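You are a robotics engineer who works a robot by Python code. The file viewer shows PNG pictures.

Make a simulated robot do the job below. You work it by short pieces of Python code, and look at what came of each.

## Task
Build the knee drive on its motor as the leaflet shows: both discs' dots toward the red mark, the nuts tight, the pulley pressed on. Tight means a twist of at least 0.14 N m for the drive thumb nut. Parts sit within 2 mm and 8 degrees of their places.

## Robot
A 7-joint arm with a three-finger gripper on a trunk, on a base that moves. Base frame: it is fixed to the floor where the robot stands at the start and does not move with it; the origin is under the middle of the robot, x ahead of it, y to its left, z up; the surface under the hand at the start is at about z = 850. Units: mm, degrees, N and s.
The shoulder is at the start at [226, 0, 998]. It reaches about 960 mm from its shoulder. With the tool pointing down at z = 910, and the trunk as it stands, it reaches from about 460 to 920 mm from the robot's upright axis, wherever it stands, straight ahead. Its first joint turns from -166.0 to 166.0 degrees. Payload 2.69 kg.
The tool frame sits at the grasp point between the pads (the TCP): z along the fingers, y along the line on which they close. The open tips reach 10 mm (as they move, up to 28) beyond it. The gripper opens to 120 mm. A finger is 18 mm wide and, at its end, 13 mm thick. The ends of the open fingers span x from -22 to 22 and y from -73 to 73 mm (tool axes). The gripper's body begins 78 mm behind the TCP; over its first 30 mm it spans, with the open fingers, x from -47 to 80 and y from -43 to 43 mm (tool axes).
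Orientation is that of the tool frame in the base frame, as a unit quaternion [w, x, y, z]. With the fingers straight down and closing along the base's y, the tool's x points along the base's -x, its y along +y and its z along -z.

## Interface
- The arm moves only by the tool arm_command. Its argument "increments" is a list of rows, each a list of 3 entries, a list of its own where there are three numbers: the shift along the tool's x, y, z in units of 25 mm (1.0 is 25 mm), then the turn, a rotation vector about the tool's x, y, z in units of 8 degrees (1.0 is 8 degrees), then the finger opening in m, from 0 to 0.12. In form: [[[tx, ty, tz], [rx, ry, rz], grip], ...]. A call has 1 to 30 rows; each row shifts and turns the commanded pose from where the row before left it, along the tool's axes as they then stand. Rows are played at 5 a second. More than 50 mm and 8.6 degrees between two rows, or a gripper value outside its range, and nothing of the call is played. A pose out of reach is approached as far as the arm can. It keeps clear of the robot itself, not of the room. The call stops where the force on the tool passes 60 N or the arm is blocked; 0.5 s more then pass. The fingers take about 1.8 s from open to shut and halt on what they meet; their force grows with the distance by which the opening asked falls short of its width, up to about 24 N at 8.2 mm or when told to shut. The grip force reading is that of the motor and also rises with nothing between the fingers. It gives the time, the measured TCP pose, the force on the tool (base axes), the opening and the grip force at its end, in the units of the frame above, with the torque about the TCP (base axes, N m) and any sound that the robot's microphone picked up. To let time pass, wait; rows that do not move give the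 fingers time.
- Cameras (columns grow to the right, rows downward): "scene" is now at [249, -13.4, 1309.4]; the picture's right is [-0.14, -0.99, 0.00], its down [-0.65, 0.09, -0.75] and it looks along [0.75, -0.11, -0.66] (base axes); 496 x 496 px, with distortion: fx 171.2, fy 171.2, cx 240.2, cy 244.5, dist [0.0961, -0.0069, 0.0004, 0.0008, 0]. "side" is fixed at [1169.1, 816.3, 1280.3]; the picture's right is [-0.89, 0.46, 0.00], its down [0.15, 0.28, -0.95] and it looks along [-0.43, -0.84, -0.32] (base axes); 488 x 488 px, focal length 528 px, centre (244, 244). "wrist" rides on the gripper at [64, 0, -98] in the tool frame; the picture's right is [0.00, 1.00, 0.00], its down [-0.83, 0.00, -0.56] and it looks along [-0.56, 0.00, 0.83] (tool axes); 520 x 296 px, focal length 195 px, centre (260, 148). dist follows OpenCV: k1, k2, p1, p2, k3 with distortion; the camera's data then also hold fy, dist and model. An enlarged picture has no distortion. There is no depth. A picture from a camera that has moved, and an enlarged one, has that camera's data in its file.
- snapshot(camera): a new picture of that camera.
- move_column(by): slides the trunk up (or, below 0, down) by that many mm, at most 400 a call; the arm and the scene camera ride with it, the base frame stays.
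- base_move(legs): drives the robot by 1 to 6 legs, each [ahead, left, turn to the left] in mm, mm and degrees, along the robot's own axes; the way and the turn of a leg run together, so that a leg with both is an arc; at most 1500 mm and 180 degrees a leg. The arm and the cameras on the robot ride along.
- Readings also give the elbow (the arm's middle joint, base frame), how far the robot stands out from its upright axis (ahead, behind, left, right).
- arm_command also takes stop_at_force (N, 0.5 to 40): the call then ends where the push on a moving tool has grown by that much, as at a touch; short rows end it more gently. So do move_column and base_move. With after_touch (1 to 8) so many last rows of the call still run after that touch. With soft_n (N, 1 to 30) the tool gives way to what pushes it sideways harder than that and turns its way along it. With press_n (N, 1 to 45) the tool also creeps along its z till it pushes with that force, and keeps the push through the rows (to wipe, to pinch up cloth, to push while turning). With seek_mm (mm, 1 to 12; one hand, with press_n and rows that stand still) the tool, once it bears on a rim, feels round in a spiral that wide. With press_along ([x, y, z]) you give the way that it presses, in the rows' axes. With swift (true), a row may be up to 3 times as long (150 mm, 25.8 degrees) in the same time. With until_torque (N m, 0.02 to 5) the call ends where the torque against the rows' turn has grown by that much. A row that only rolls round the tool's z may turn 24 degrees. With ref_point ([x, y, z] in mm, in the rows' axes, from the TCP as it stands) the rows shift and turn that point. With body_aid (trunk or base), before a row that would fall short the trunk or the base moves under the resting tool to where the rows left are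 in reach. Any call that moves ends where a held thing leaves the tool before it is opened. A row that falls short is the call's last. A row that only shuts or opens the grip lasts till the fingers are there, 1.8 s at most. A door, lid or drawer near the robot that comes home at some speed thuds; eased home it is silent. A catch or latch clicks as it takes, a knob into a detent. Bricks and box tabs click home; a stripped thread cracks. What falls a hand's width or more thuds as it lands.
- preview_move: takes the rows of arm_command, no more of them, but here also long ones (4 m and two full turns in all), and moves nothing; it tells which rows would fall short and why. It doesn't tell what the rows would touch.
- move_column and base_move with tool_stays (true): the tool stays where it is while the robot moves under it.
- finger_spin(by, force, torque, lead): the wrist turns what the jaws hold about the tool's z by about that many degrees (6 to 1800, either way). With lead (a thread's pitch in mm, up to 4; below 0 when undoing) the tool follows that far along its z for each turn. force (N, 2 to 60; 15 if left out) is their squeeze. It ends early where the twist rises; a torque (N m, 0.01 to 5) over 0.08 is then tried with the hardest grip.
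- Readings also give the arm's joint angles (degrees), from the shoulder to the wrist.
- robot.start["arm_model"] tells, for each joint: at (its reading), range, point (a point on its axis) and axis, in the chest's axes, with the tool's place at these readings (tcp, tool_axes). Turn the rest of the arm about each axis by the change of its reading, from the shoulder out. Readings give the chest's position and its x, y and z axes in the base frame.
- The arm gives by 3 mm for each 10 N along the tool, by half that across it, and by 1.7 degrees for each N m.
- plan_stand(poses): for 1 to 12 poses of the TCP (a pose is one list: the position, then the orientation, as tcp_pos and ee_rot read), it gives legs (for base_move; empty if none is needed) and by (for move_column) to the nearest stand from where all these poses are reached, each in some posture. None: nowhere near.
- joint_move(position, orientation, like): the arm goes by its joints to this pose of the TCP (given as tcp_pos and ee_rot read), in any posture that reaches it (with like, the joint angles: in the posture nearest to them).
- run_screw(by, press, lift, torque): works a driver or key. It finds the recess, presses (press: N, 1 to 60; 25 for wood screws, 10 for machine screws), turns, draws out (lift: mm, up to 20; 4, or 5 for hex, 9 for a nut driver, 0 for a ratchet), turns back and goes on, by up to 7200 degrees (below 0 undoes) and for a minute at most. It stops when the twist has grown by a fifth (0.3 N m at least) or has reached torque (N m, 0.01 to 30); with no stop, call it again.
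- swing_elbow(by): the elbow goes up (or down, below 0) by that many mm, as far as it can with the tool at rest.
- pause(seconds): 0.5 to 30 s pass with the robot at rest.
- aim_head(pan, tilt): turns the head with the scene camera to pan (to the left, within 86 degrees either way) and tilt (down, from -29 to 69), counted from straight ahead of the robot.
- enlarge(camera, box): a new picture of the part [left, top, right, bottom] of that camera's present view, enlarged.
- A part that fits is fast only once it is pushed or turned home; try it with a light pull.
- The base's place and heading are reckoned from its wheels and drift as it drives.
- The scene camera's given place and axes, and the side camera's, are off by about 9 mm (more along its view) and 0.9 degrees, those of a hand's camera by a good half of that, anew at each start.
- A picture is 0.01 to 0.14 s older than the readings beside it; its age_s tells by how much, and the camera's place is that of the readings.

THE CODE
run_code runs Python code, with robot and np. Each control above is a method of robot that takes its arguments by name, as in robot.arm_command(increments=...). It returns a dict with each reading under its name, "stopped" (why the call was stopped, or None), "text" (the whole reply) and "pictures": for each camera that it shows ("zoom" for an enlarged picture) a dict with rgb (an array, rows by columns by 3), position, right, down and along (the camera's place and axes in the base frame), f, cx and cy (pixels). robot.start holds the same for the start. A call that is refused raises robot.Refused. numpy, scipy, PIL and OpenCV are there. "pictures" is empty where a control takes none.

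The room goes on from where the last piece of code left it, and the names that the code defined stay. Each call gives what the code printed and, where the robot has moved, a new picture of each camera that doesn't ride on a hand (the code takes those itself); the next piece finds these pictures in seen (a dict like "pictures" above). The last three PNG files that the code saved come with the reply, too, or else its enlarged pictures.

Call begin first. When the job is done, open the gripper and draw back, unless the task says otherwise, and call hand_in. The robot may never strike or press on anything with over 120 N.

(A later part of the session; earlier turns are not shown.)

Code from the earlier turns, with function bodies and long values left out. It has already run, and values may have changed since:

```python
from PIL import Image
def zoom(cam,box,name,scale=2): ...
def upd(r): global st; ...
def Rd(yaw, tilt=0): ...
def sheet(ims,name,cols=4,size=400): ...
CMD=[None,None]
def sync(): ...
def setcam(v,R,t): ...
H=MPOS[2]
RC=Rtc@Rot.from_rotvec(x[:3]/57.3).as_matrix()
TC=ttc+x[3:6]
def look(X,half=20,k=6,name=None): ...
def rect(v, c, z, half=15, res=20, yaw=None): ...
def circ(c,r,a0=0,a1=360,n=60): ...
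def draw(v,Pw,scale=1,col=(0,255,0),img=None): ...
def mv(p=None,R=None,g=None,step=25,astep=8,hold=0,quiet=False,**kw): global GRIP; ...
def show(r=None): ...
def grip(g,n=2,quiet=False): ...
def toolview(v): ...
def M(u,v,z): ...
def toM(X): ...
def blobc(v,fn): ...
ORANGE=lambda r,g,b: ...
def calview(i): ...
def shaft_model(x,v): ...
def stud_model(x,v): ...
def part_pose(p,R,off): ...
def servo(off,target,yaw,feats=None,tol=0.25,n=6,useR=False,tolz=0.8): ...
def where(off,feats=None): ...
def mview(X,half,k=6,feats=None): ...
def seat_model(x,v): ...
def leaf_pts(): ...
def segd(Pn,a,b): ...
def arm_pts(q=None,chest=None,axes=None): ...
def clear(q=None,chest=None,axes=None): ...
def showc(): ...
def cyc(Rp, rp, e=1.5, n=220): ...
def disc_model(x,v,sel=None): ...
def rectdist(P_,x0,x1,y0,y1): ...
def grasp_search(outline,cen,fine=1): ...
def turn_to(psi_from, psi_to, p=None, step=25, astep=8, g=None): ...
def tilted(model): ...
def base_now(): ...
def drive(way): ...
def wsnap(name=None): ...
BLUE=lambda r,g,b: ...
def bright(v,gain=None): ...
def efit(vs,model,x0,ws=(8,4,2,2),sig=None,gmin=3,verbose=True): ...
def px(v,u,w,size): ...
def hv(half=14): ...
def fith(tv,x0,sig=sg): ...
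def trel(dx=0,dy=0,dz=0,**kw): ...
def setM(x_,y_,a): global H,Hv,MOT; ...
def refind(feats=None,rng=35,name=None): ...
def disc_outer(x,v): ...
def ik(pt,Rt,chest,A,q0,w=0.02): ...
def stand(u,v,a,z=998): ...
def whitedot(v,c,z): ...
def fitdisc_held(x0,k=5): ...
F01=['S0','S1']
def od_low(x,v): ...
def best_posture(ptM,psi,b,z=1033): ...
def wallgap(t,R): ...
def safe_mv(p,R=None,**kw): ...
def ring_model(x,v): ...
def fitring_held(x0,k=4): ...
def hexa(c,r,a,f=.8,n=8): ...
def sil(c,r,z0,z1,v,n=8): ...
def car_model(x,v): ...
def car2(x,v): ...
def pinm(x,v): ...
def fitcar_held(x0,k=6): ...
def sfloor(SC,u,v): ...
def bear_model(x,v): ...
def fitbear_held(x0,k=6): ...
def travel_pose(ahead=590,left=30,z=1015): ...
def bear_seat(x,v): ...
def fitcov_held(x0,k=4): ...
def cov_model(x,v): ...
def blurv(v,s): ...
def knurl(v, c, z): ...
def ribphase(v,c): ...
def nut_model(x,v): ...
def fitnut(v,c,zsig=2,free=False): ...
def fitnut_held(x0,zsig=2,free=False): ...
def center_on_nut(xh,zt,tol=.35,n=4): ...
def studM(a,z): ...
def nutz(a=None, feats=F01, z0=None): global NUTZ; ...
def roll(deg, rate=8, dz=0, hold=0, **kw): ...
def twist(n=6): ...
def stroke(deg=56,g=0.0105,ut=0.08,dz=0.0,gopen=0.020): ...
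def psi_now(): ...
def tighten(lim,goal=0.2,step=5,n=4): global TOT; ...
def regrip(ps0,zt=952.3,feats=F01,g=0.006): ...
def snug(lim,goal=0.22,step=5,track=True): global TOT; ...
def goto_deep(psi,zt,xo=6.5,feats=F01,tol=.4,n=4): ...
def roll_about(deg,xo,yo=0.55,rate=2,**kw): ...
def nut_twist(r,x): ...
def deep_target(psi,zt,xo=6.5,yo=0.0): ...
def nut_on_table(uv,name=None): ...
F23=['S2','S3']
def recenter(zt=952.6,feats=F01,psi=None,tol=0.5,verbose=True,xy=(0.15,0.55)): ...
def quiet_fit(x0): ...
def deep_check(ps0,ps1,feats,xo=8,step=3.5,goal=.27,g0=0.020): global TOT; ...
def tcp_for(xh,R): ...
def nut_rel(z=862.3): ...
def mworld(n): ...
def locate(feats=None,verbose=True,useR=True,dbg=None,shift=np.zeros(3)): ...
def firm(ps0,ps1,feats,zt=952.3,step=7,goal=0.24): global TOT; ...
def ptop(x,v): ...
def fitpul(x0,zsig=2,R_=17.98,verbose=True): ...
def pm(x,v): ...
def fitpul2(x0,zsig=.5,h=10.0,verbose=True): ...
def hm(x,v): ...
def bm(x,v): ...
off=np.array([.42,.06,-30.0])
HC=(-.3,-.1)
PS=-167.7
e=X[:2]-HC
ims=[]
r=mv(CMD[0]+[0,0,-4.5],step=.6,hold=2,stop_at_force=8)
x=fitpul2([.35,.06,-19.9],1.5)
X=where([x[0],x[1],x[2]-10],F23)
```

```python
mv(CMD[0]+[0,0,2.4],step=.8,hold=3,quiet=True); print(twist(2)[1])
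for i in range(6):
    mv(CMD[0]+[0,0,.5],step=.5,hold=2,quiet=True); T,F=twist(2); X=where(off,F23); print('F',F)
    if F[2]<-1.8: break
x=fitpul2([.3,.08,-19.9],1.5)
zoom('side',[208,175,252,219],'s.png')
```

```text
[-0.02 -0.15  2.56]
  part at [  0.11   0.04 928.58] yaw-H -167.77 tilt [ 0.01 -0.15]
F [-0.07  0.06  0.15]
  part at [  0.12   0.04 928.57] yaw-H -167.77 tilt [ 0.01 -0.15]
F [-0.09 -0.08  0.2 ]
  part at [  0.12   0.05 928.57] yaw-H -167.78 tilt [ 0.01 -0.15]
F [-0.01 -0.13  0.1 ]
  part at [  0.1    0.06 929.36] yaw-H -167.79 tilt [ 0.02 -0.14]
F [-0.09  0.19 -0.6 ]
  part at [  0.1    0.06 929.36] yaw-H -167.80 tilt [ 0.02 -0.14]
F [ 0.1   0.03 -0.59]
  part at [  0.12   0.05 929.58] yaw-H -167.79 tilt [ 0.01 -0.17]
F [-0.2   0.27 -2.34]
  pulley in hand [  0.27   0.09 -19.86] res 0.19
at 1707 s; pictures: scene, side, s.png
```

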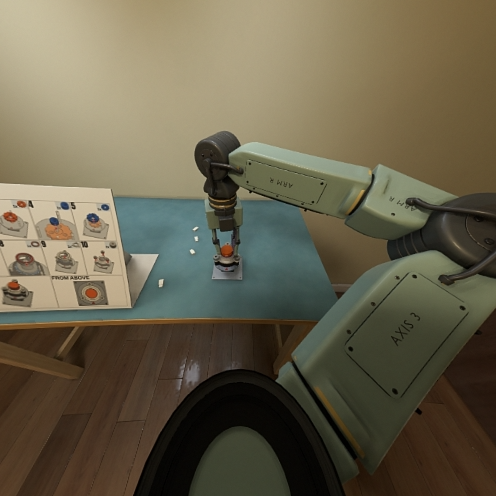

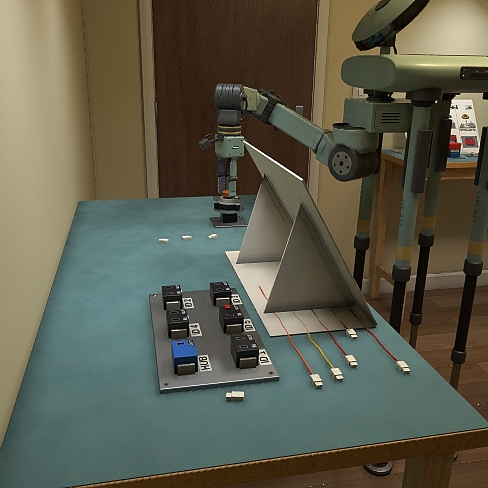

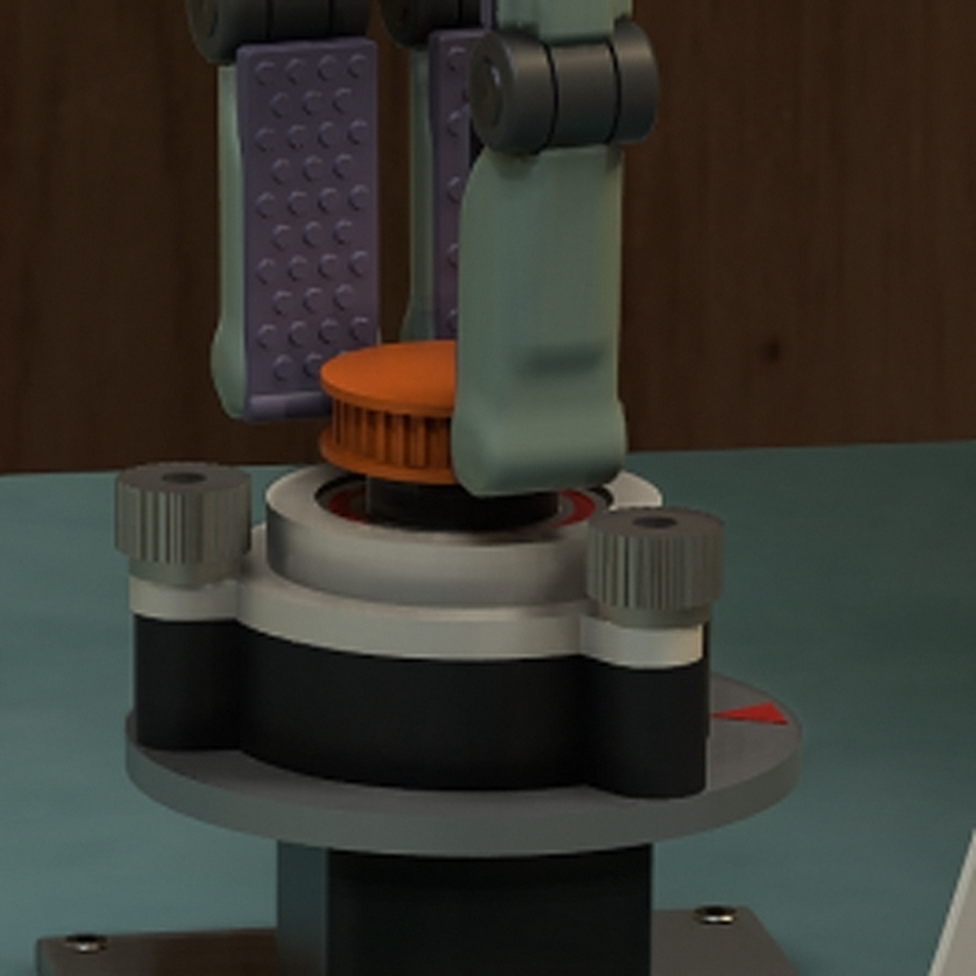

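```python
mv(CMD[0]+[0,0,-5.2],step=.6,hold=3); X=where(off,F23)
F=twist(2)[1]; print(F)
mv(CMD[0]+[0,0,max(0,(F[2]-1.5)*.3)],step=.8,hold=3); X=where(off,F23)
grip(0.046,5); mv(CMD[0]+[0,0,20],step=4,quiet=True); mv(CMD[0]+[0,0,20],step=10,hold=2)
zoom('side',[208,175,252,219],'s.png'); wsnap('w.png')
```

```text
p [ 591.4 -477.7  957.8] yaw 178.85 z [-0.  -0.2] F [0.27, -0.41, 6.94] T [-0.05, 0.02, 0.03] op 34.9 gf 11.2 stop 
  part at [  0.1   0.1 928.5] yaw-H -167.79 tilt [ 0.1  -0.24]
[-0.06 -0.11  7.21]
p [ 591.4 -477.7  957.8] yaw 178.85 z [-0.  -0.2] F [-0.05, -0.42, 4.73] T [-0.05, 0.0, -0.01] op 34.9 gf 11.2 stop 
  part at [  0.09   0.12 928.5 ] yaw-H -167.79 tilt [ 0.09 -0.23]
p [ 591.4 -477.7  957.9] yaw 178.85 z [-0.  -0.1] F [0.1, 0.08, 0.08] T [-0.03, -0.01, -0.01] op 46.1 gf 0.1 stop 
p [ 592.4 -477.2  996.2] yaw 178.85 z [-0.  -0.1] F [-0.25, -0.08, -0.04] T [-0.02, 0.02, 0.01] op 46.1 gf 0.0 stop
at 1716 s; pictures: scene, side, s.png, w.png
```

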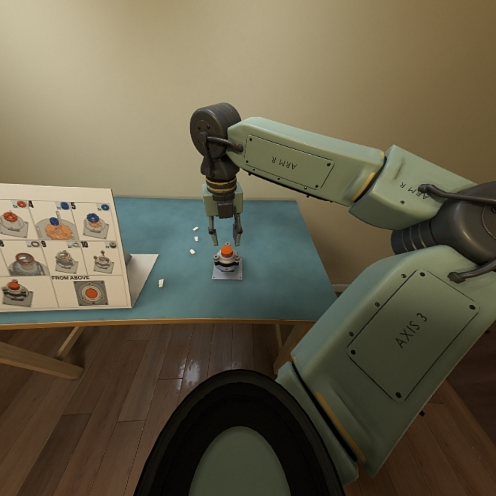

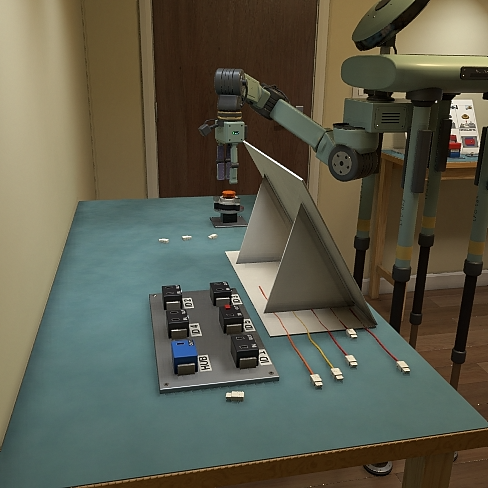

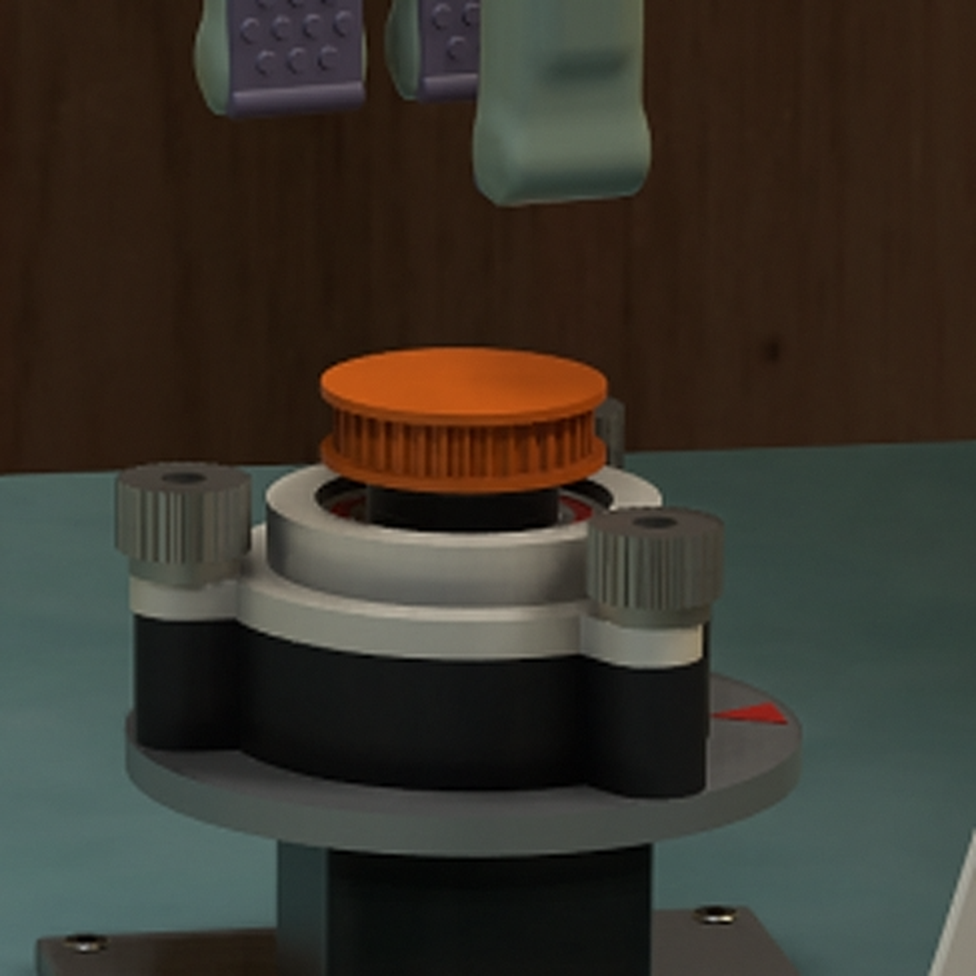

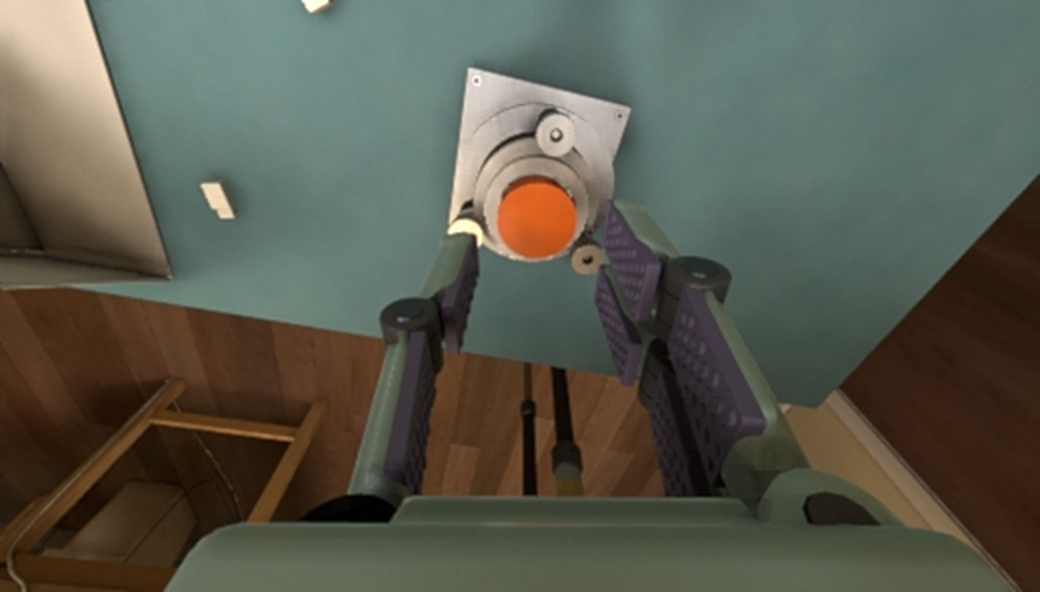

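```python
ims=[]
mv(M(-25,0,1000),Rd(H-180),g=0.10,step=10,hold=8,quiet=True)
p,R=locate(F23,useR=False)
for n,a,exp in (('nut T1',120,10.9),('nut T2',0,4.3),('nut T0',-120,1.1)):
    v=bright(setcam(look(studM(a,928),14,6),R@RC,p+R@TC)); x,sc=fitnut(v,studM(a,927.9),1.5); ims.append(draw(v,nut_model(x,v)[0],1))
    print(n,'top',np.round(toM(x[:3])-toM(studM(a,0)),2),'rib phase %.1f (left at %.1f)'%((x[3]-H)%12,exp),'res %.2f'%sc)
v=bright(setcam(look(M(0,0,930),52,6),R@RC,p+R@TC)); c=M(0,0,938.7)
xp=efit([v],lambda x,v:circ([x[0],x[1],938.7],x[2],n=90),[c[0],c[1],18],ws=(6,3,2)); print('pulley',toM([xp[0],xp[1],938.7]),'r %.2f'%xp[2])
xc=efit([v],lambda x,v:circ([x[0],x[1],924],x[2],H-80,H+80,60),[c[0],c[1],25],ws=(5,3,2),sig=[2,2,.1]); print('cover boss',toM([xc[0],xc[1],924]),'r %.2f'%xc[2])
sheet(ims,'n.png',3,500); Image.fromarray(rect(v,M(0,0,0),928,55,9)).save('r.png')
```

```text
loc ['S2', 'S3'] p [ 566.52 -469.03  999.95] yaw 166.83 tilt [ 0.07 -0.35] vs reading [ 0.07 -0.22 -0.36] maxres 0.1
nut T1 top [  0.27  -0.08 928.45] rib phase 2.1 (left at 10.9) res 0.08
nut T2 top [  0.01  -0.01 927.74] rib phase 4.3 (left at 4.3) res 0.12
nut T0 top [  0.1    0.04 928.  ] rib phase 0.9 (left at 1.1) res 0.07
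fit [ 591.83 -476.37   17.97] med res 0.30 inl 0.92
pulley [  0.42   0.26 938.7 ] r 17.97
fit [ 591.58 -476.65   24.9 ] med res 0.12 inl 1.00
cover boss [  0.25  -0.07 924.  ] r 24.90
at 1718 s; pictures: scene, side, n.png, r.png
```

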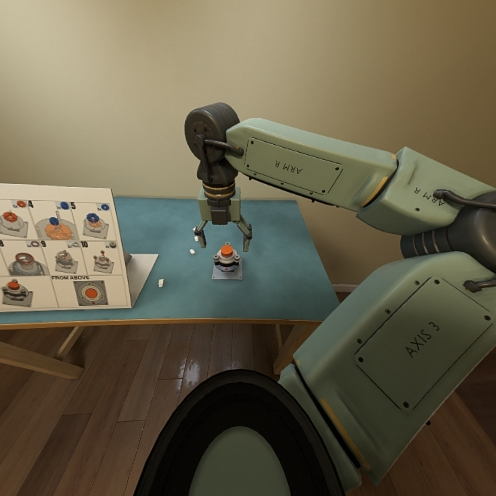

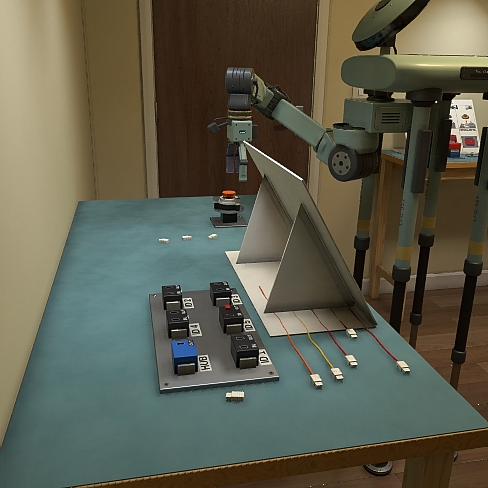

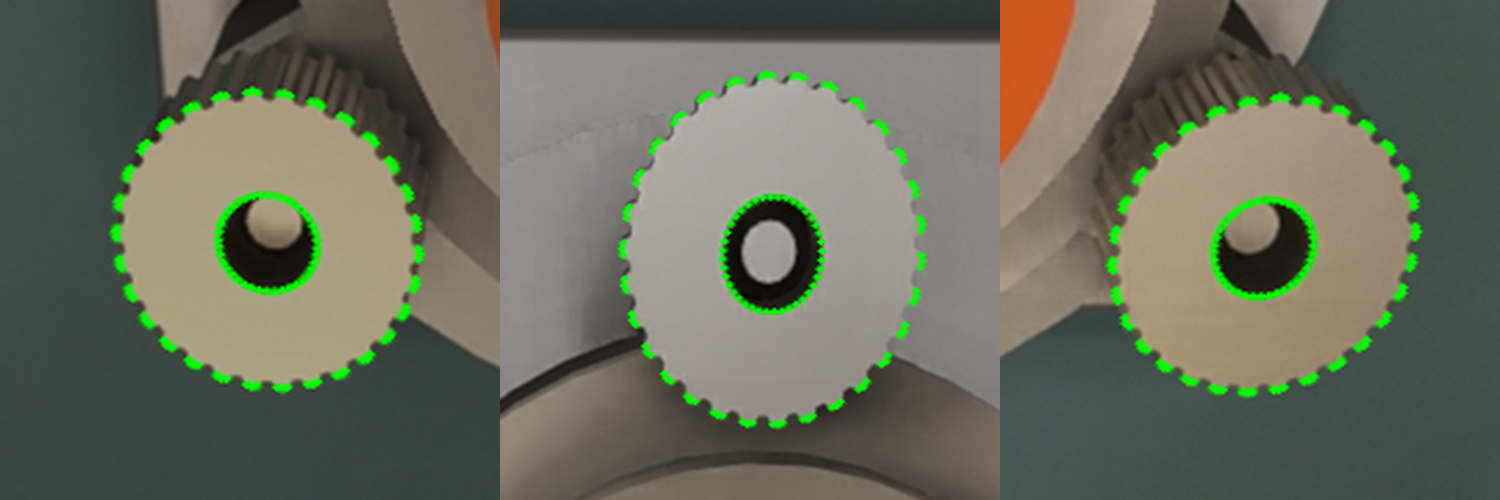

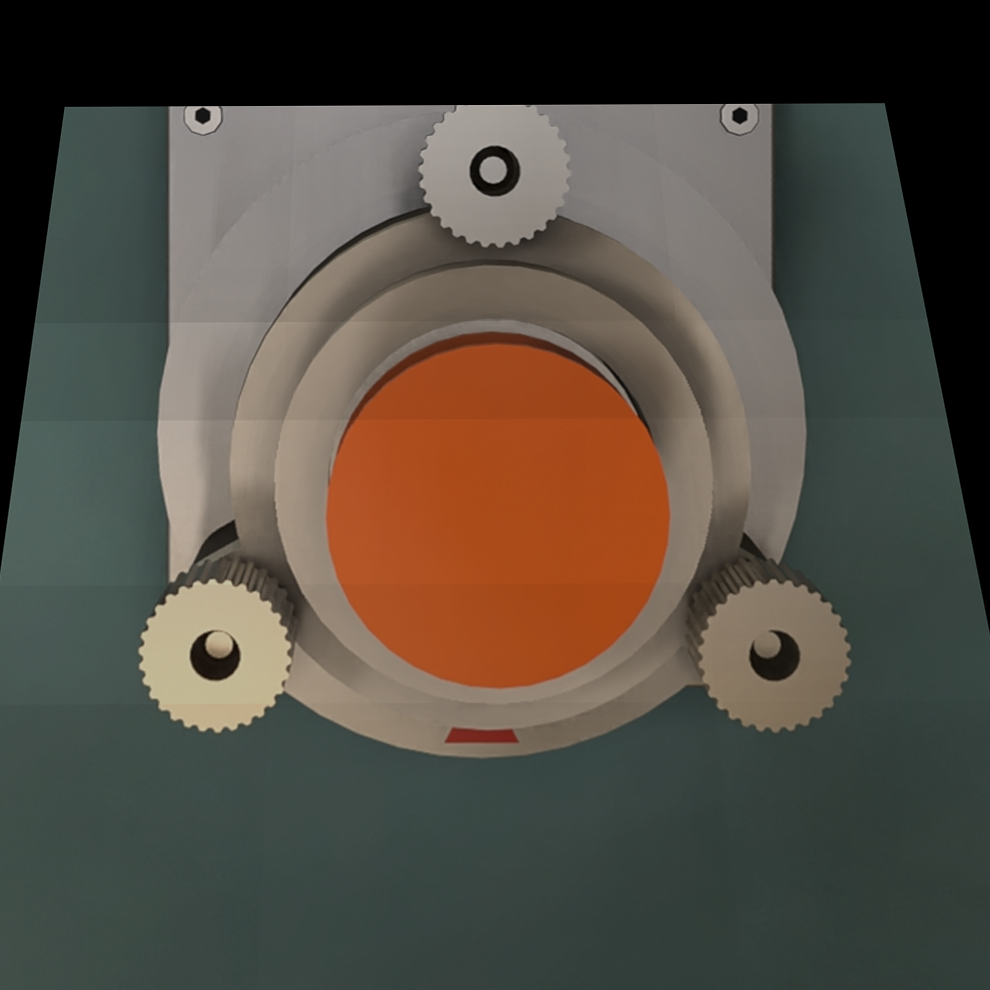

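```python
SA=120; TOT=0; ims=[]
sync(); r=turn_to(-180,-36,deep_target(-36,985,8),g=0.020); grip(0.020,4,True)
locate(F01,useR=False)
mv(deep_target(-36,970,8),Rd(H-36),step=6,hold=2,quiet=True); goto_deep(-36,970,xo=8,n=2)
r=mv(CMD[0]+[0,0,-14],step=3,hold=2,stop_at_force=3)
if not r['stopped']: o=deep_check(-36,-49.6,F01,step=2.7)
sheet(ims[-3:],'n.png',3,600); zoom('side',[208,175,252,219],'s.png')
```

```text
p [ 575.9 -437.1  985.3] yaw -49.03 z [-0.  -0.1] F [0.1, -0.1, 0.2] T [0.04, 0.01, -0.01] op 19.4 gf 0.1 stop 
loc ['S0', 'S1'] p [ 575.89 -436.43  985.92] yaw -49.34 tilt [ 0.02 -0.02] vs reading [0.04 0.55 0.35] maxres 1.0
   err [ 0.1   0.08 -0.73] ey 0.1 tilt [-0.02 -0.08]
   err [0.08 0.05 0.22] ey 0.0 tilt [ 0.   -0.11]
p [ 576.3 -436.5  955.6] yaw -49.39 z [0. 0.] F [0.06, -0.45, -0.33] T [0.0, 0.0, -0.04] op 19.4 gf 0.1 stop 
   err [-0.09  0.02 -1.85] ey 0.0 tilt [-0.01 -0.04]
   err [-0.02  0.16 -0.54] ey 0.1 tilt [ 0.09 -0.04]
   err [-0.07 -0.03 -0.67] ey 0.0 tilt [ 0.03 -0.13]
  in hand [  7.81  -0.11 -20.12   2.37] op 16.9
  psi -39 TOT 0 twist 0.05 slip 2.4/2.6 F [0.8, 0.2, -0.1] op 16.9 x [  8.27  -0.13 -20.31] 
  psi -41 TOT 0 twist 0.07 slip 2.6/2.7 F [0.5, 1.6, -0.6] op 16.2 x [  8.37  -0.13 -20.01] 
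  psi -44 TOT 1 twist 0.11 slip 2.3/2.5 F [0.1, 0.3, -0.2] op 16.2 x [  8.17  -0.11 -19.97] 
  psi -46 TOT 0 twist 0.14 slip 2.6/2.6 F [0.2, 0.9, 0.3] op 16.2 x [  8.06  -0.1  -20.12] 
  psi -49 TOT 1 twist 0.18 slip 2.3/2.9 F [-1.1, 0.8, 0.4] op 16.2 x [  7.98  -0.08 -20.05]
at 1734 s; pictures: scene, side, n.png, s.png
```

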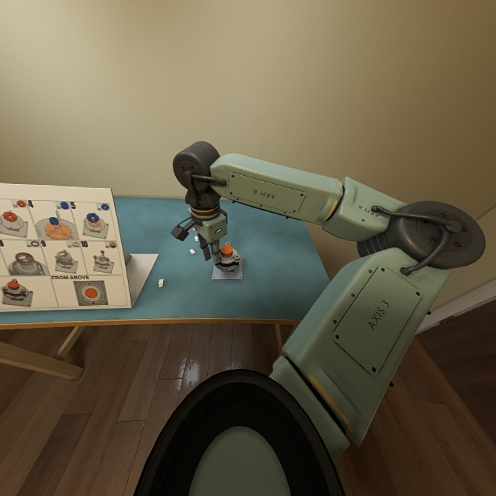

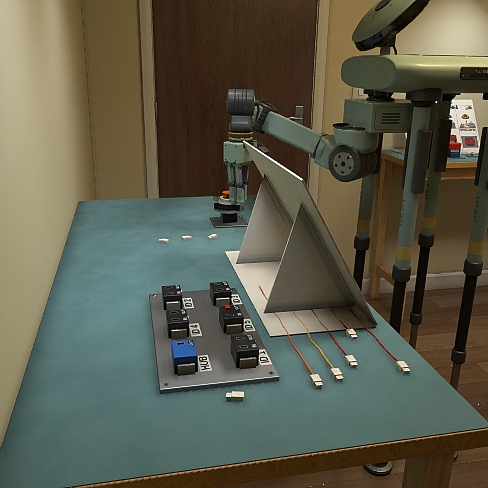

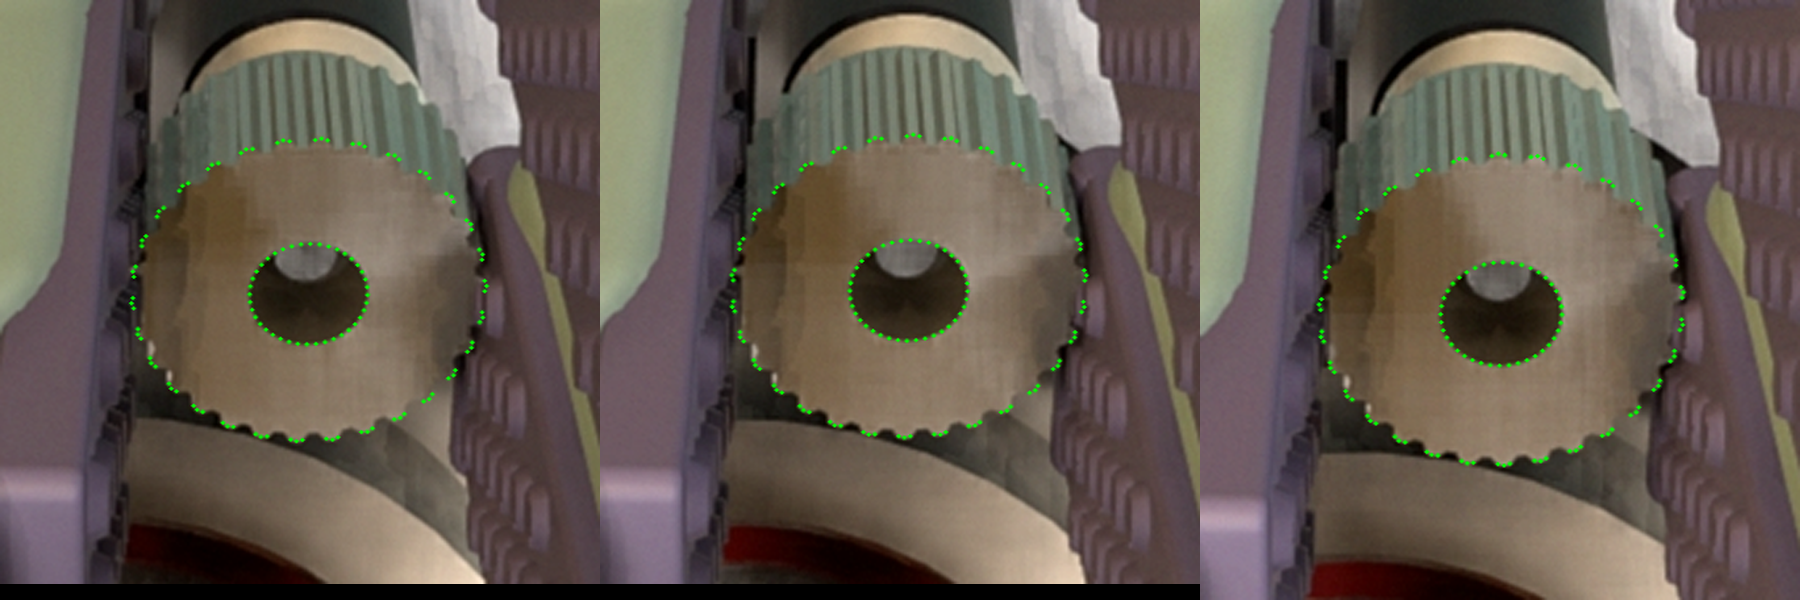

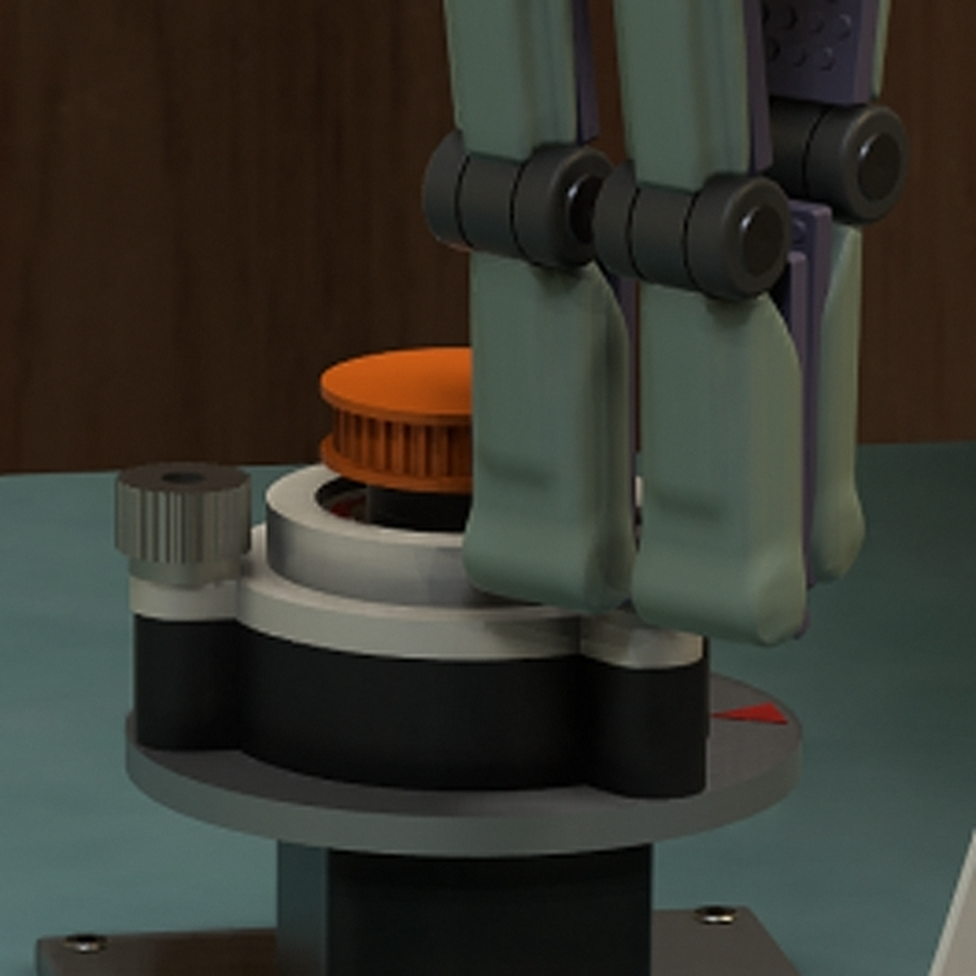

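```python
ims=[]
grip(0.020,4,True); roll_about(-8,8,0,rate=8); mv(CMD[0]+[0,0,30],step=4,quiet=True); mv(CMD[0]+[0,0,25],step=10,quiet=True)
sync(); mv(M(25,0,1005),Rd(H+0),g=0.10,step=10,hold=8,quiet=True)
p,R=locate(F01,useR=False)
for n,a in (('nut T1',120),('nut T2',0),('nut T0',-120)):
    v=bright(setcam(look(studM(a,928),14,6),R@RC,p+R@TC)); x,sc=fitnut(v,studM(a,927.9),1.5)
    print(n,'top',np.round(toM(x[:3])-toM(studM(a,0)),2),'rib phase %.1f'%((x[3]-H)%12),'res %.2f'%sc)
v=bright(setcam(look(M(0,0,915),62,4),R@RC,p+R@TC)); Image.fromarray(np.rot90(v['rgb'],2).copy()).resize((900,int(900*v['rgb'].shape[0]/v['rgb'].shape[1])),Image.LANCZOS).save('r.png')
ok=safe_mv(M(-40,-30,1050),Rd(H),g=0.12,hold=4)
drive([(-800,-40,0)]); upd(robot.pause(seconds=2))
zoom('side',[208,175,252,219],'s.png'); zoom('side',[130,130,430,430],'s2.png')
```

```text
loc ['S0', 'S1'] p [ 615.19 -483.52 1005.64] yaw -13.40 tilt [-0.02  0.32] vs reading [-0.12  0.61  0.05] maxres 0.2
nut T1 top [ -0.07  -0.21 928.54] rib phase 1.6 res 0.06
nut T2 top [  0.38  -0.03 927.01] rib phase 4.3 res 0.15
nut T0 top [  0.04  -0.03 927.92] rib phase 0.9 res 0.21
p [ 546.7 -498.4 1050.3] yaw -13.44 z [-0.1  0.5] F [-0.22, -0.01, 0.12] T [0.0, 0.02, -0.01] op 119.6 gf 0.2 stop 
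clear upper,fore,hand,fingers,cam [409. 327. 281. 275. 284.] elbow M [-200. -326. 1145.] q [62.3, 109.2, -55.3, 116.5, -55.3, 109.3, -113.7]
base [-797.25  -37.13   -0.18] tcp M [-230.21  -29.7  1050.2 ] op 119.6 0.0 None
at 1749 s; pictures: scene, side, r.png, s.png, s2.png
```

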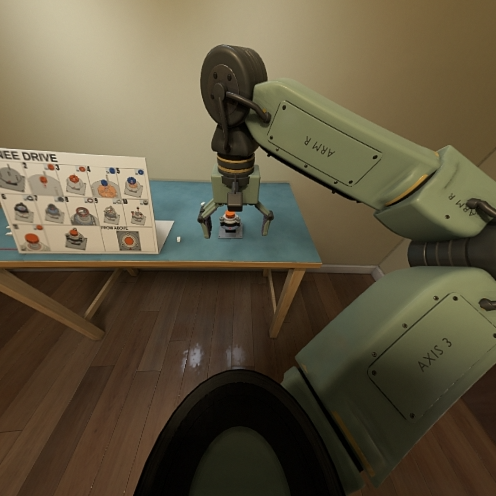

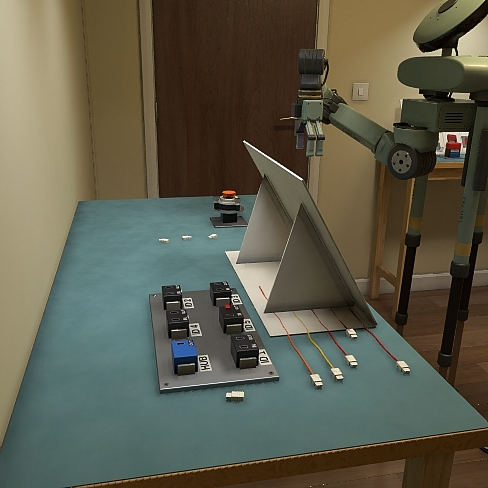

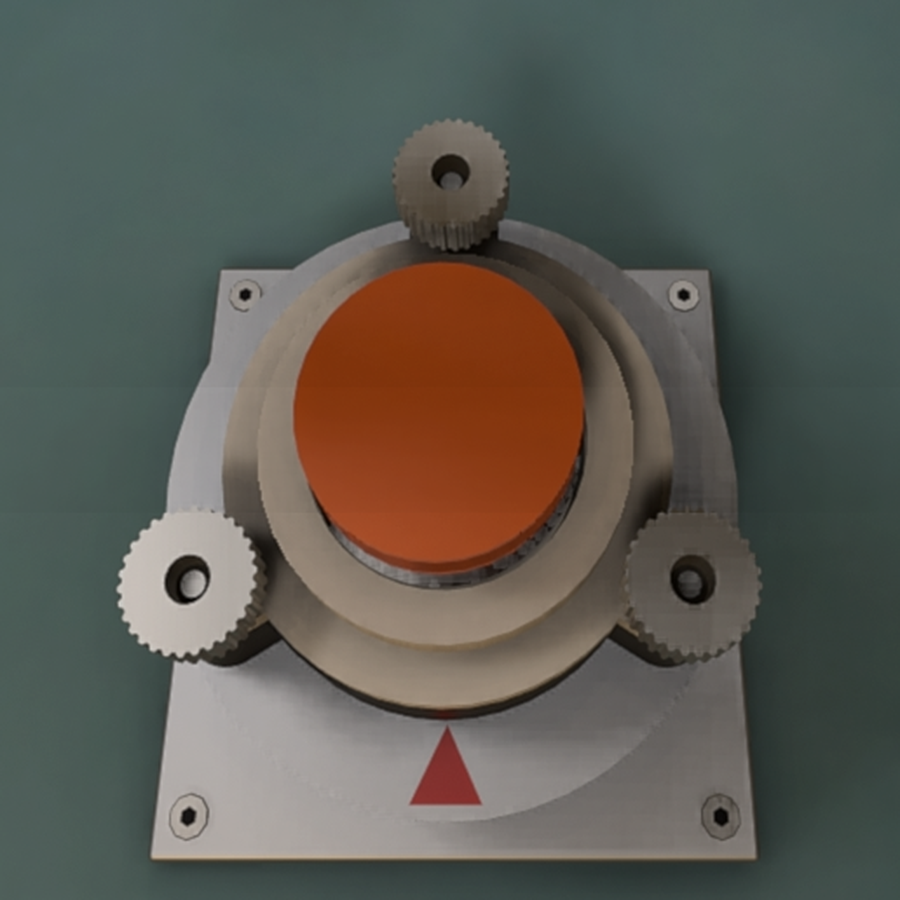

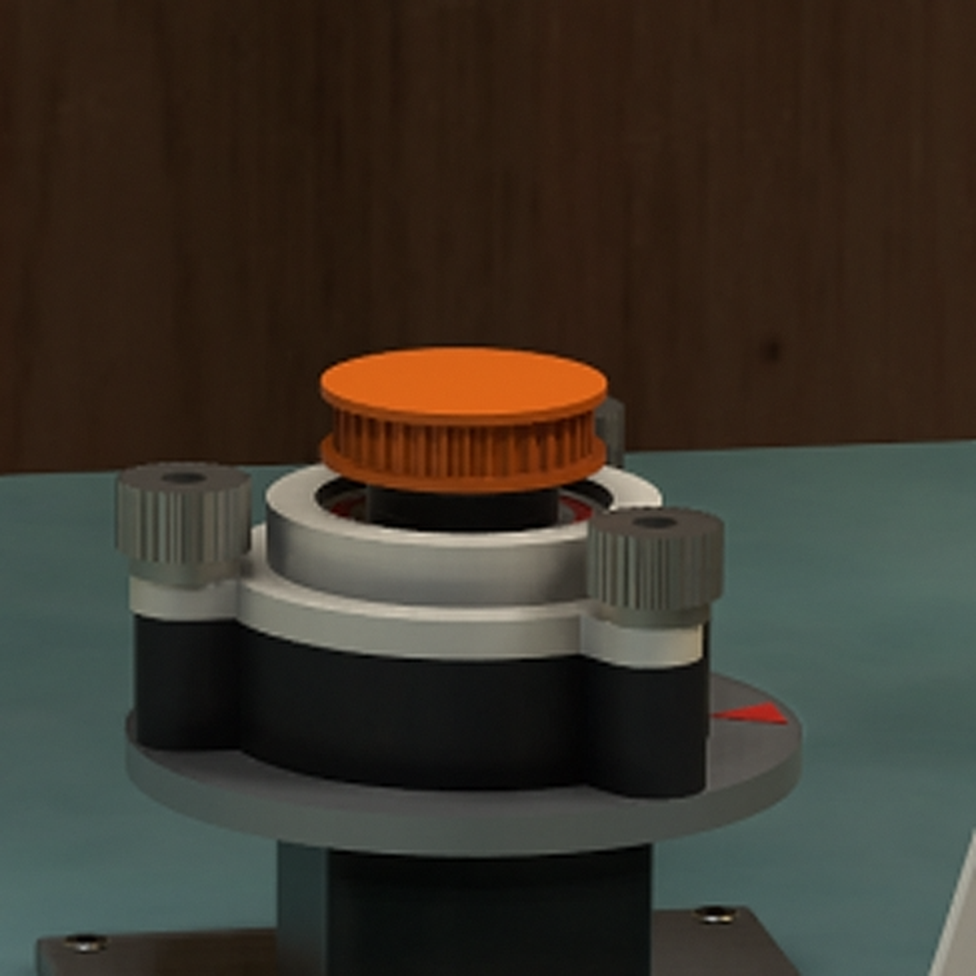

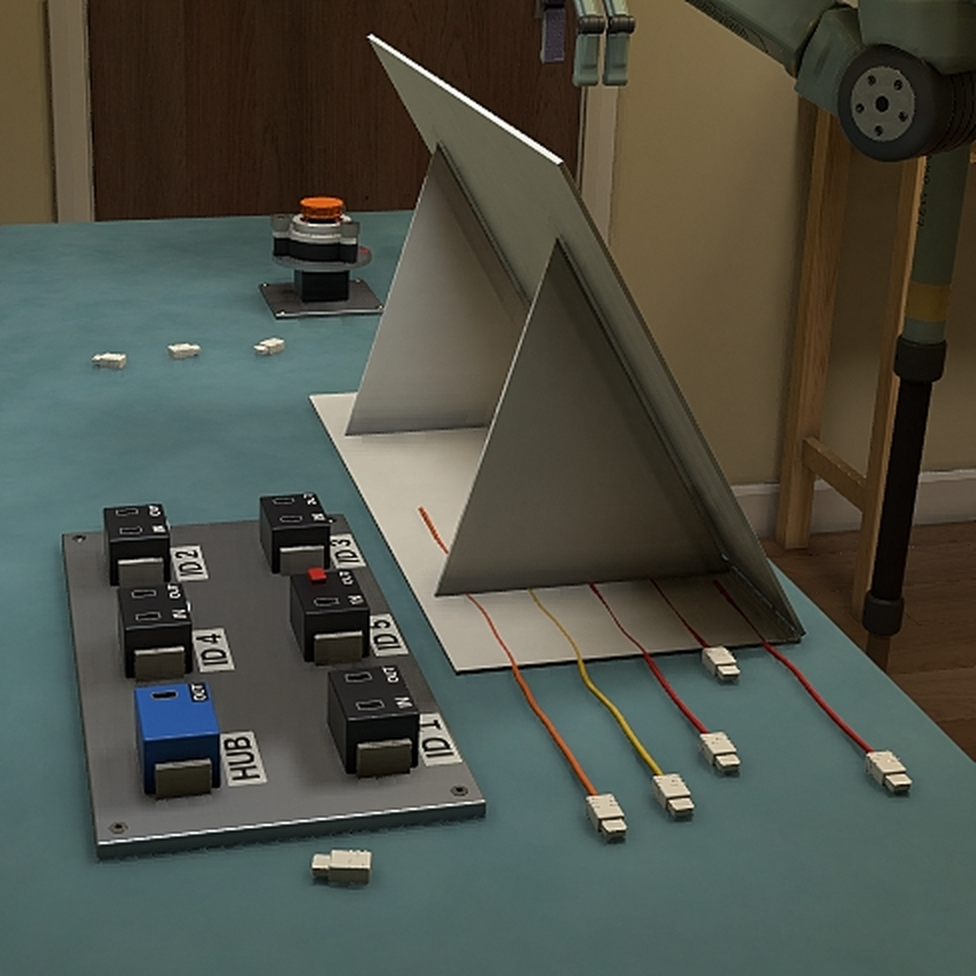

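Request:
hand_in()

```text
Handed in.
```

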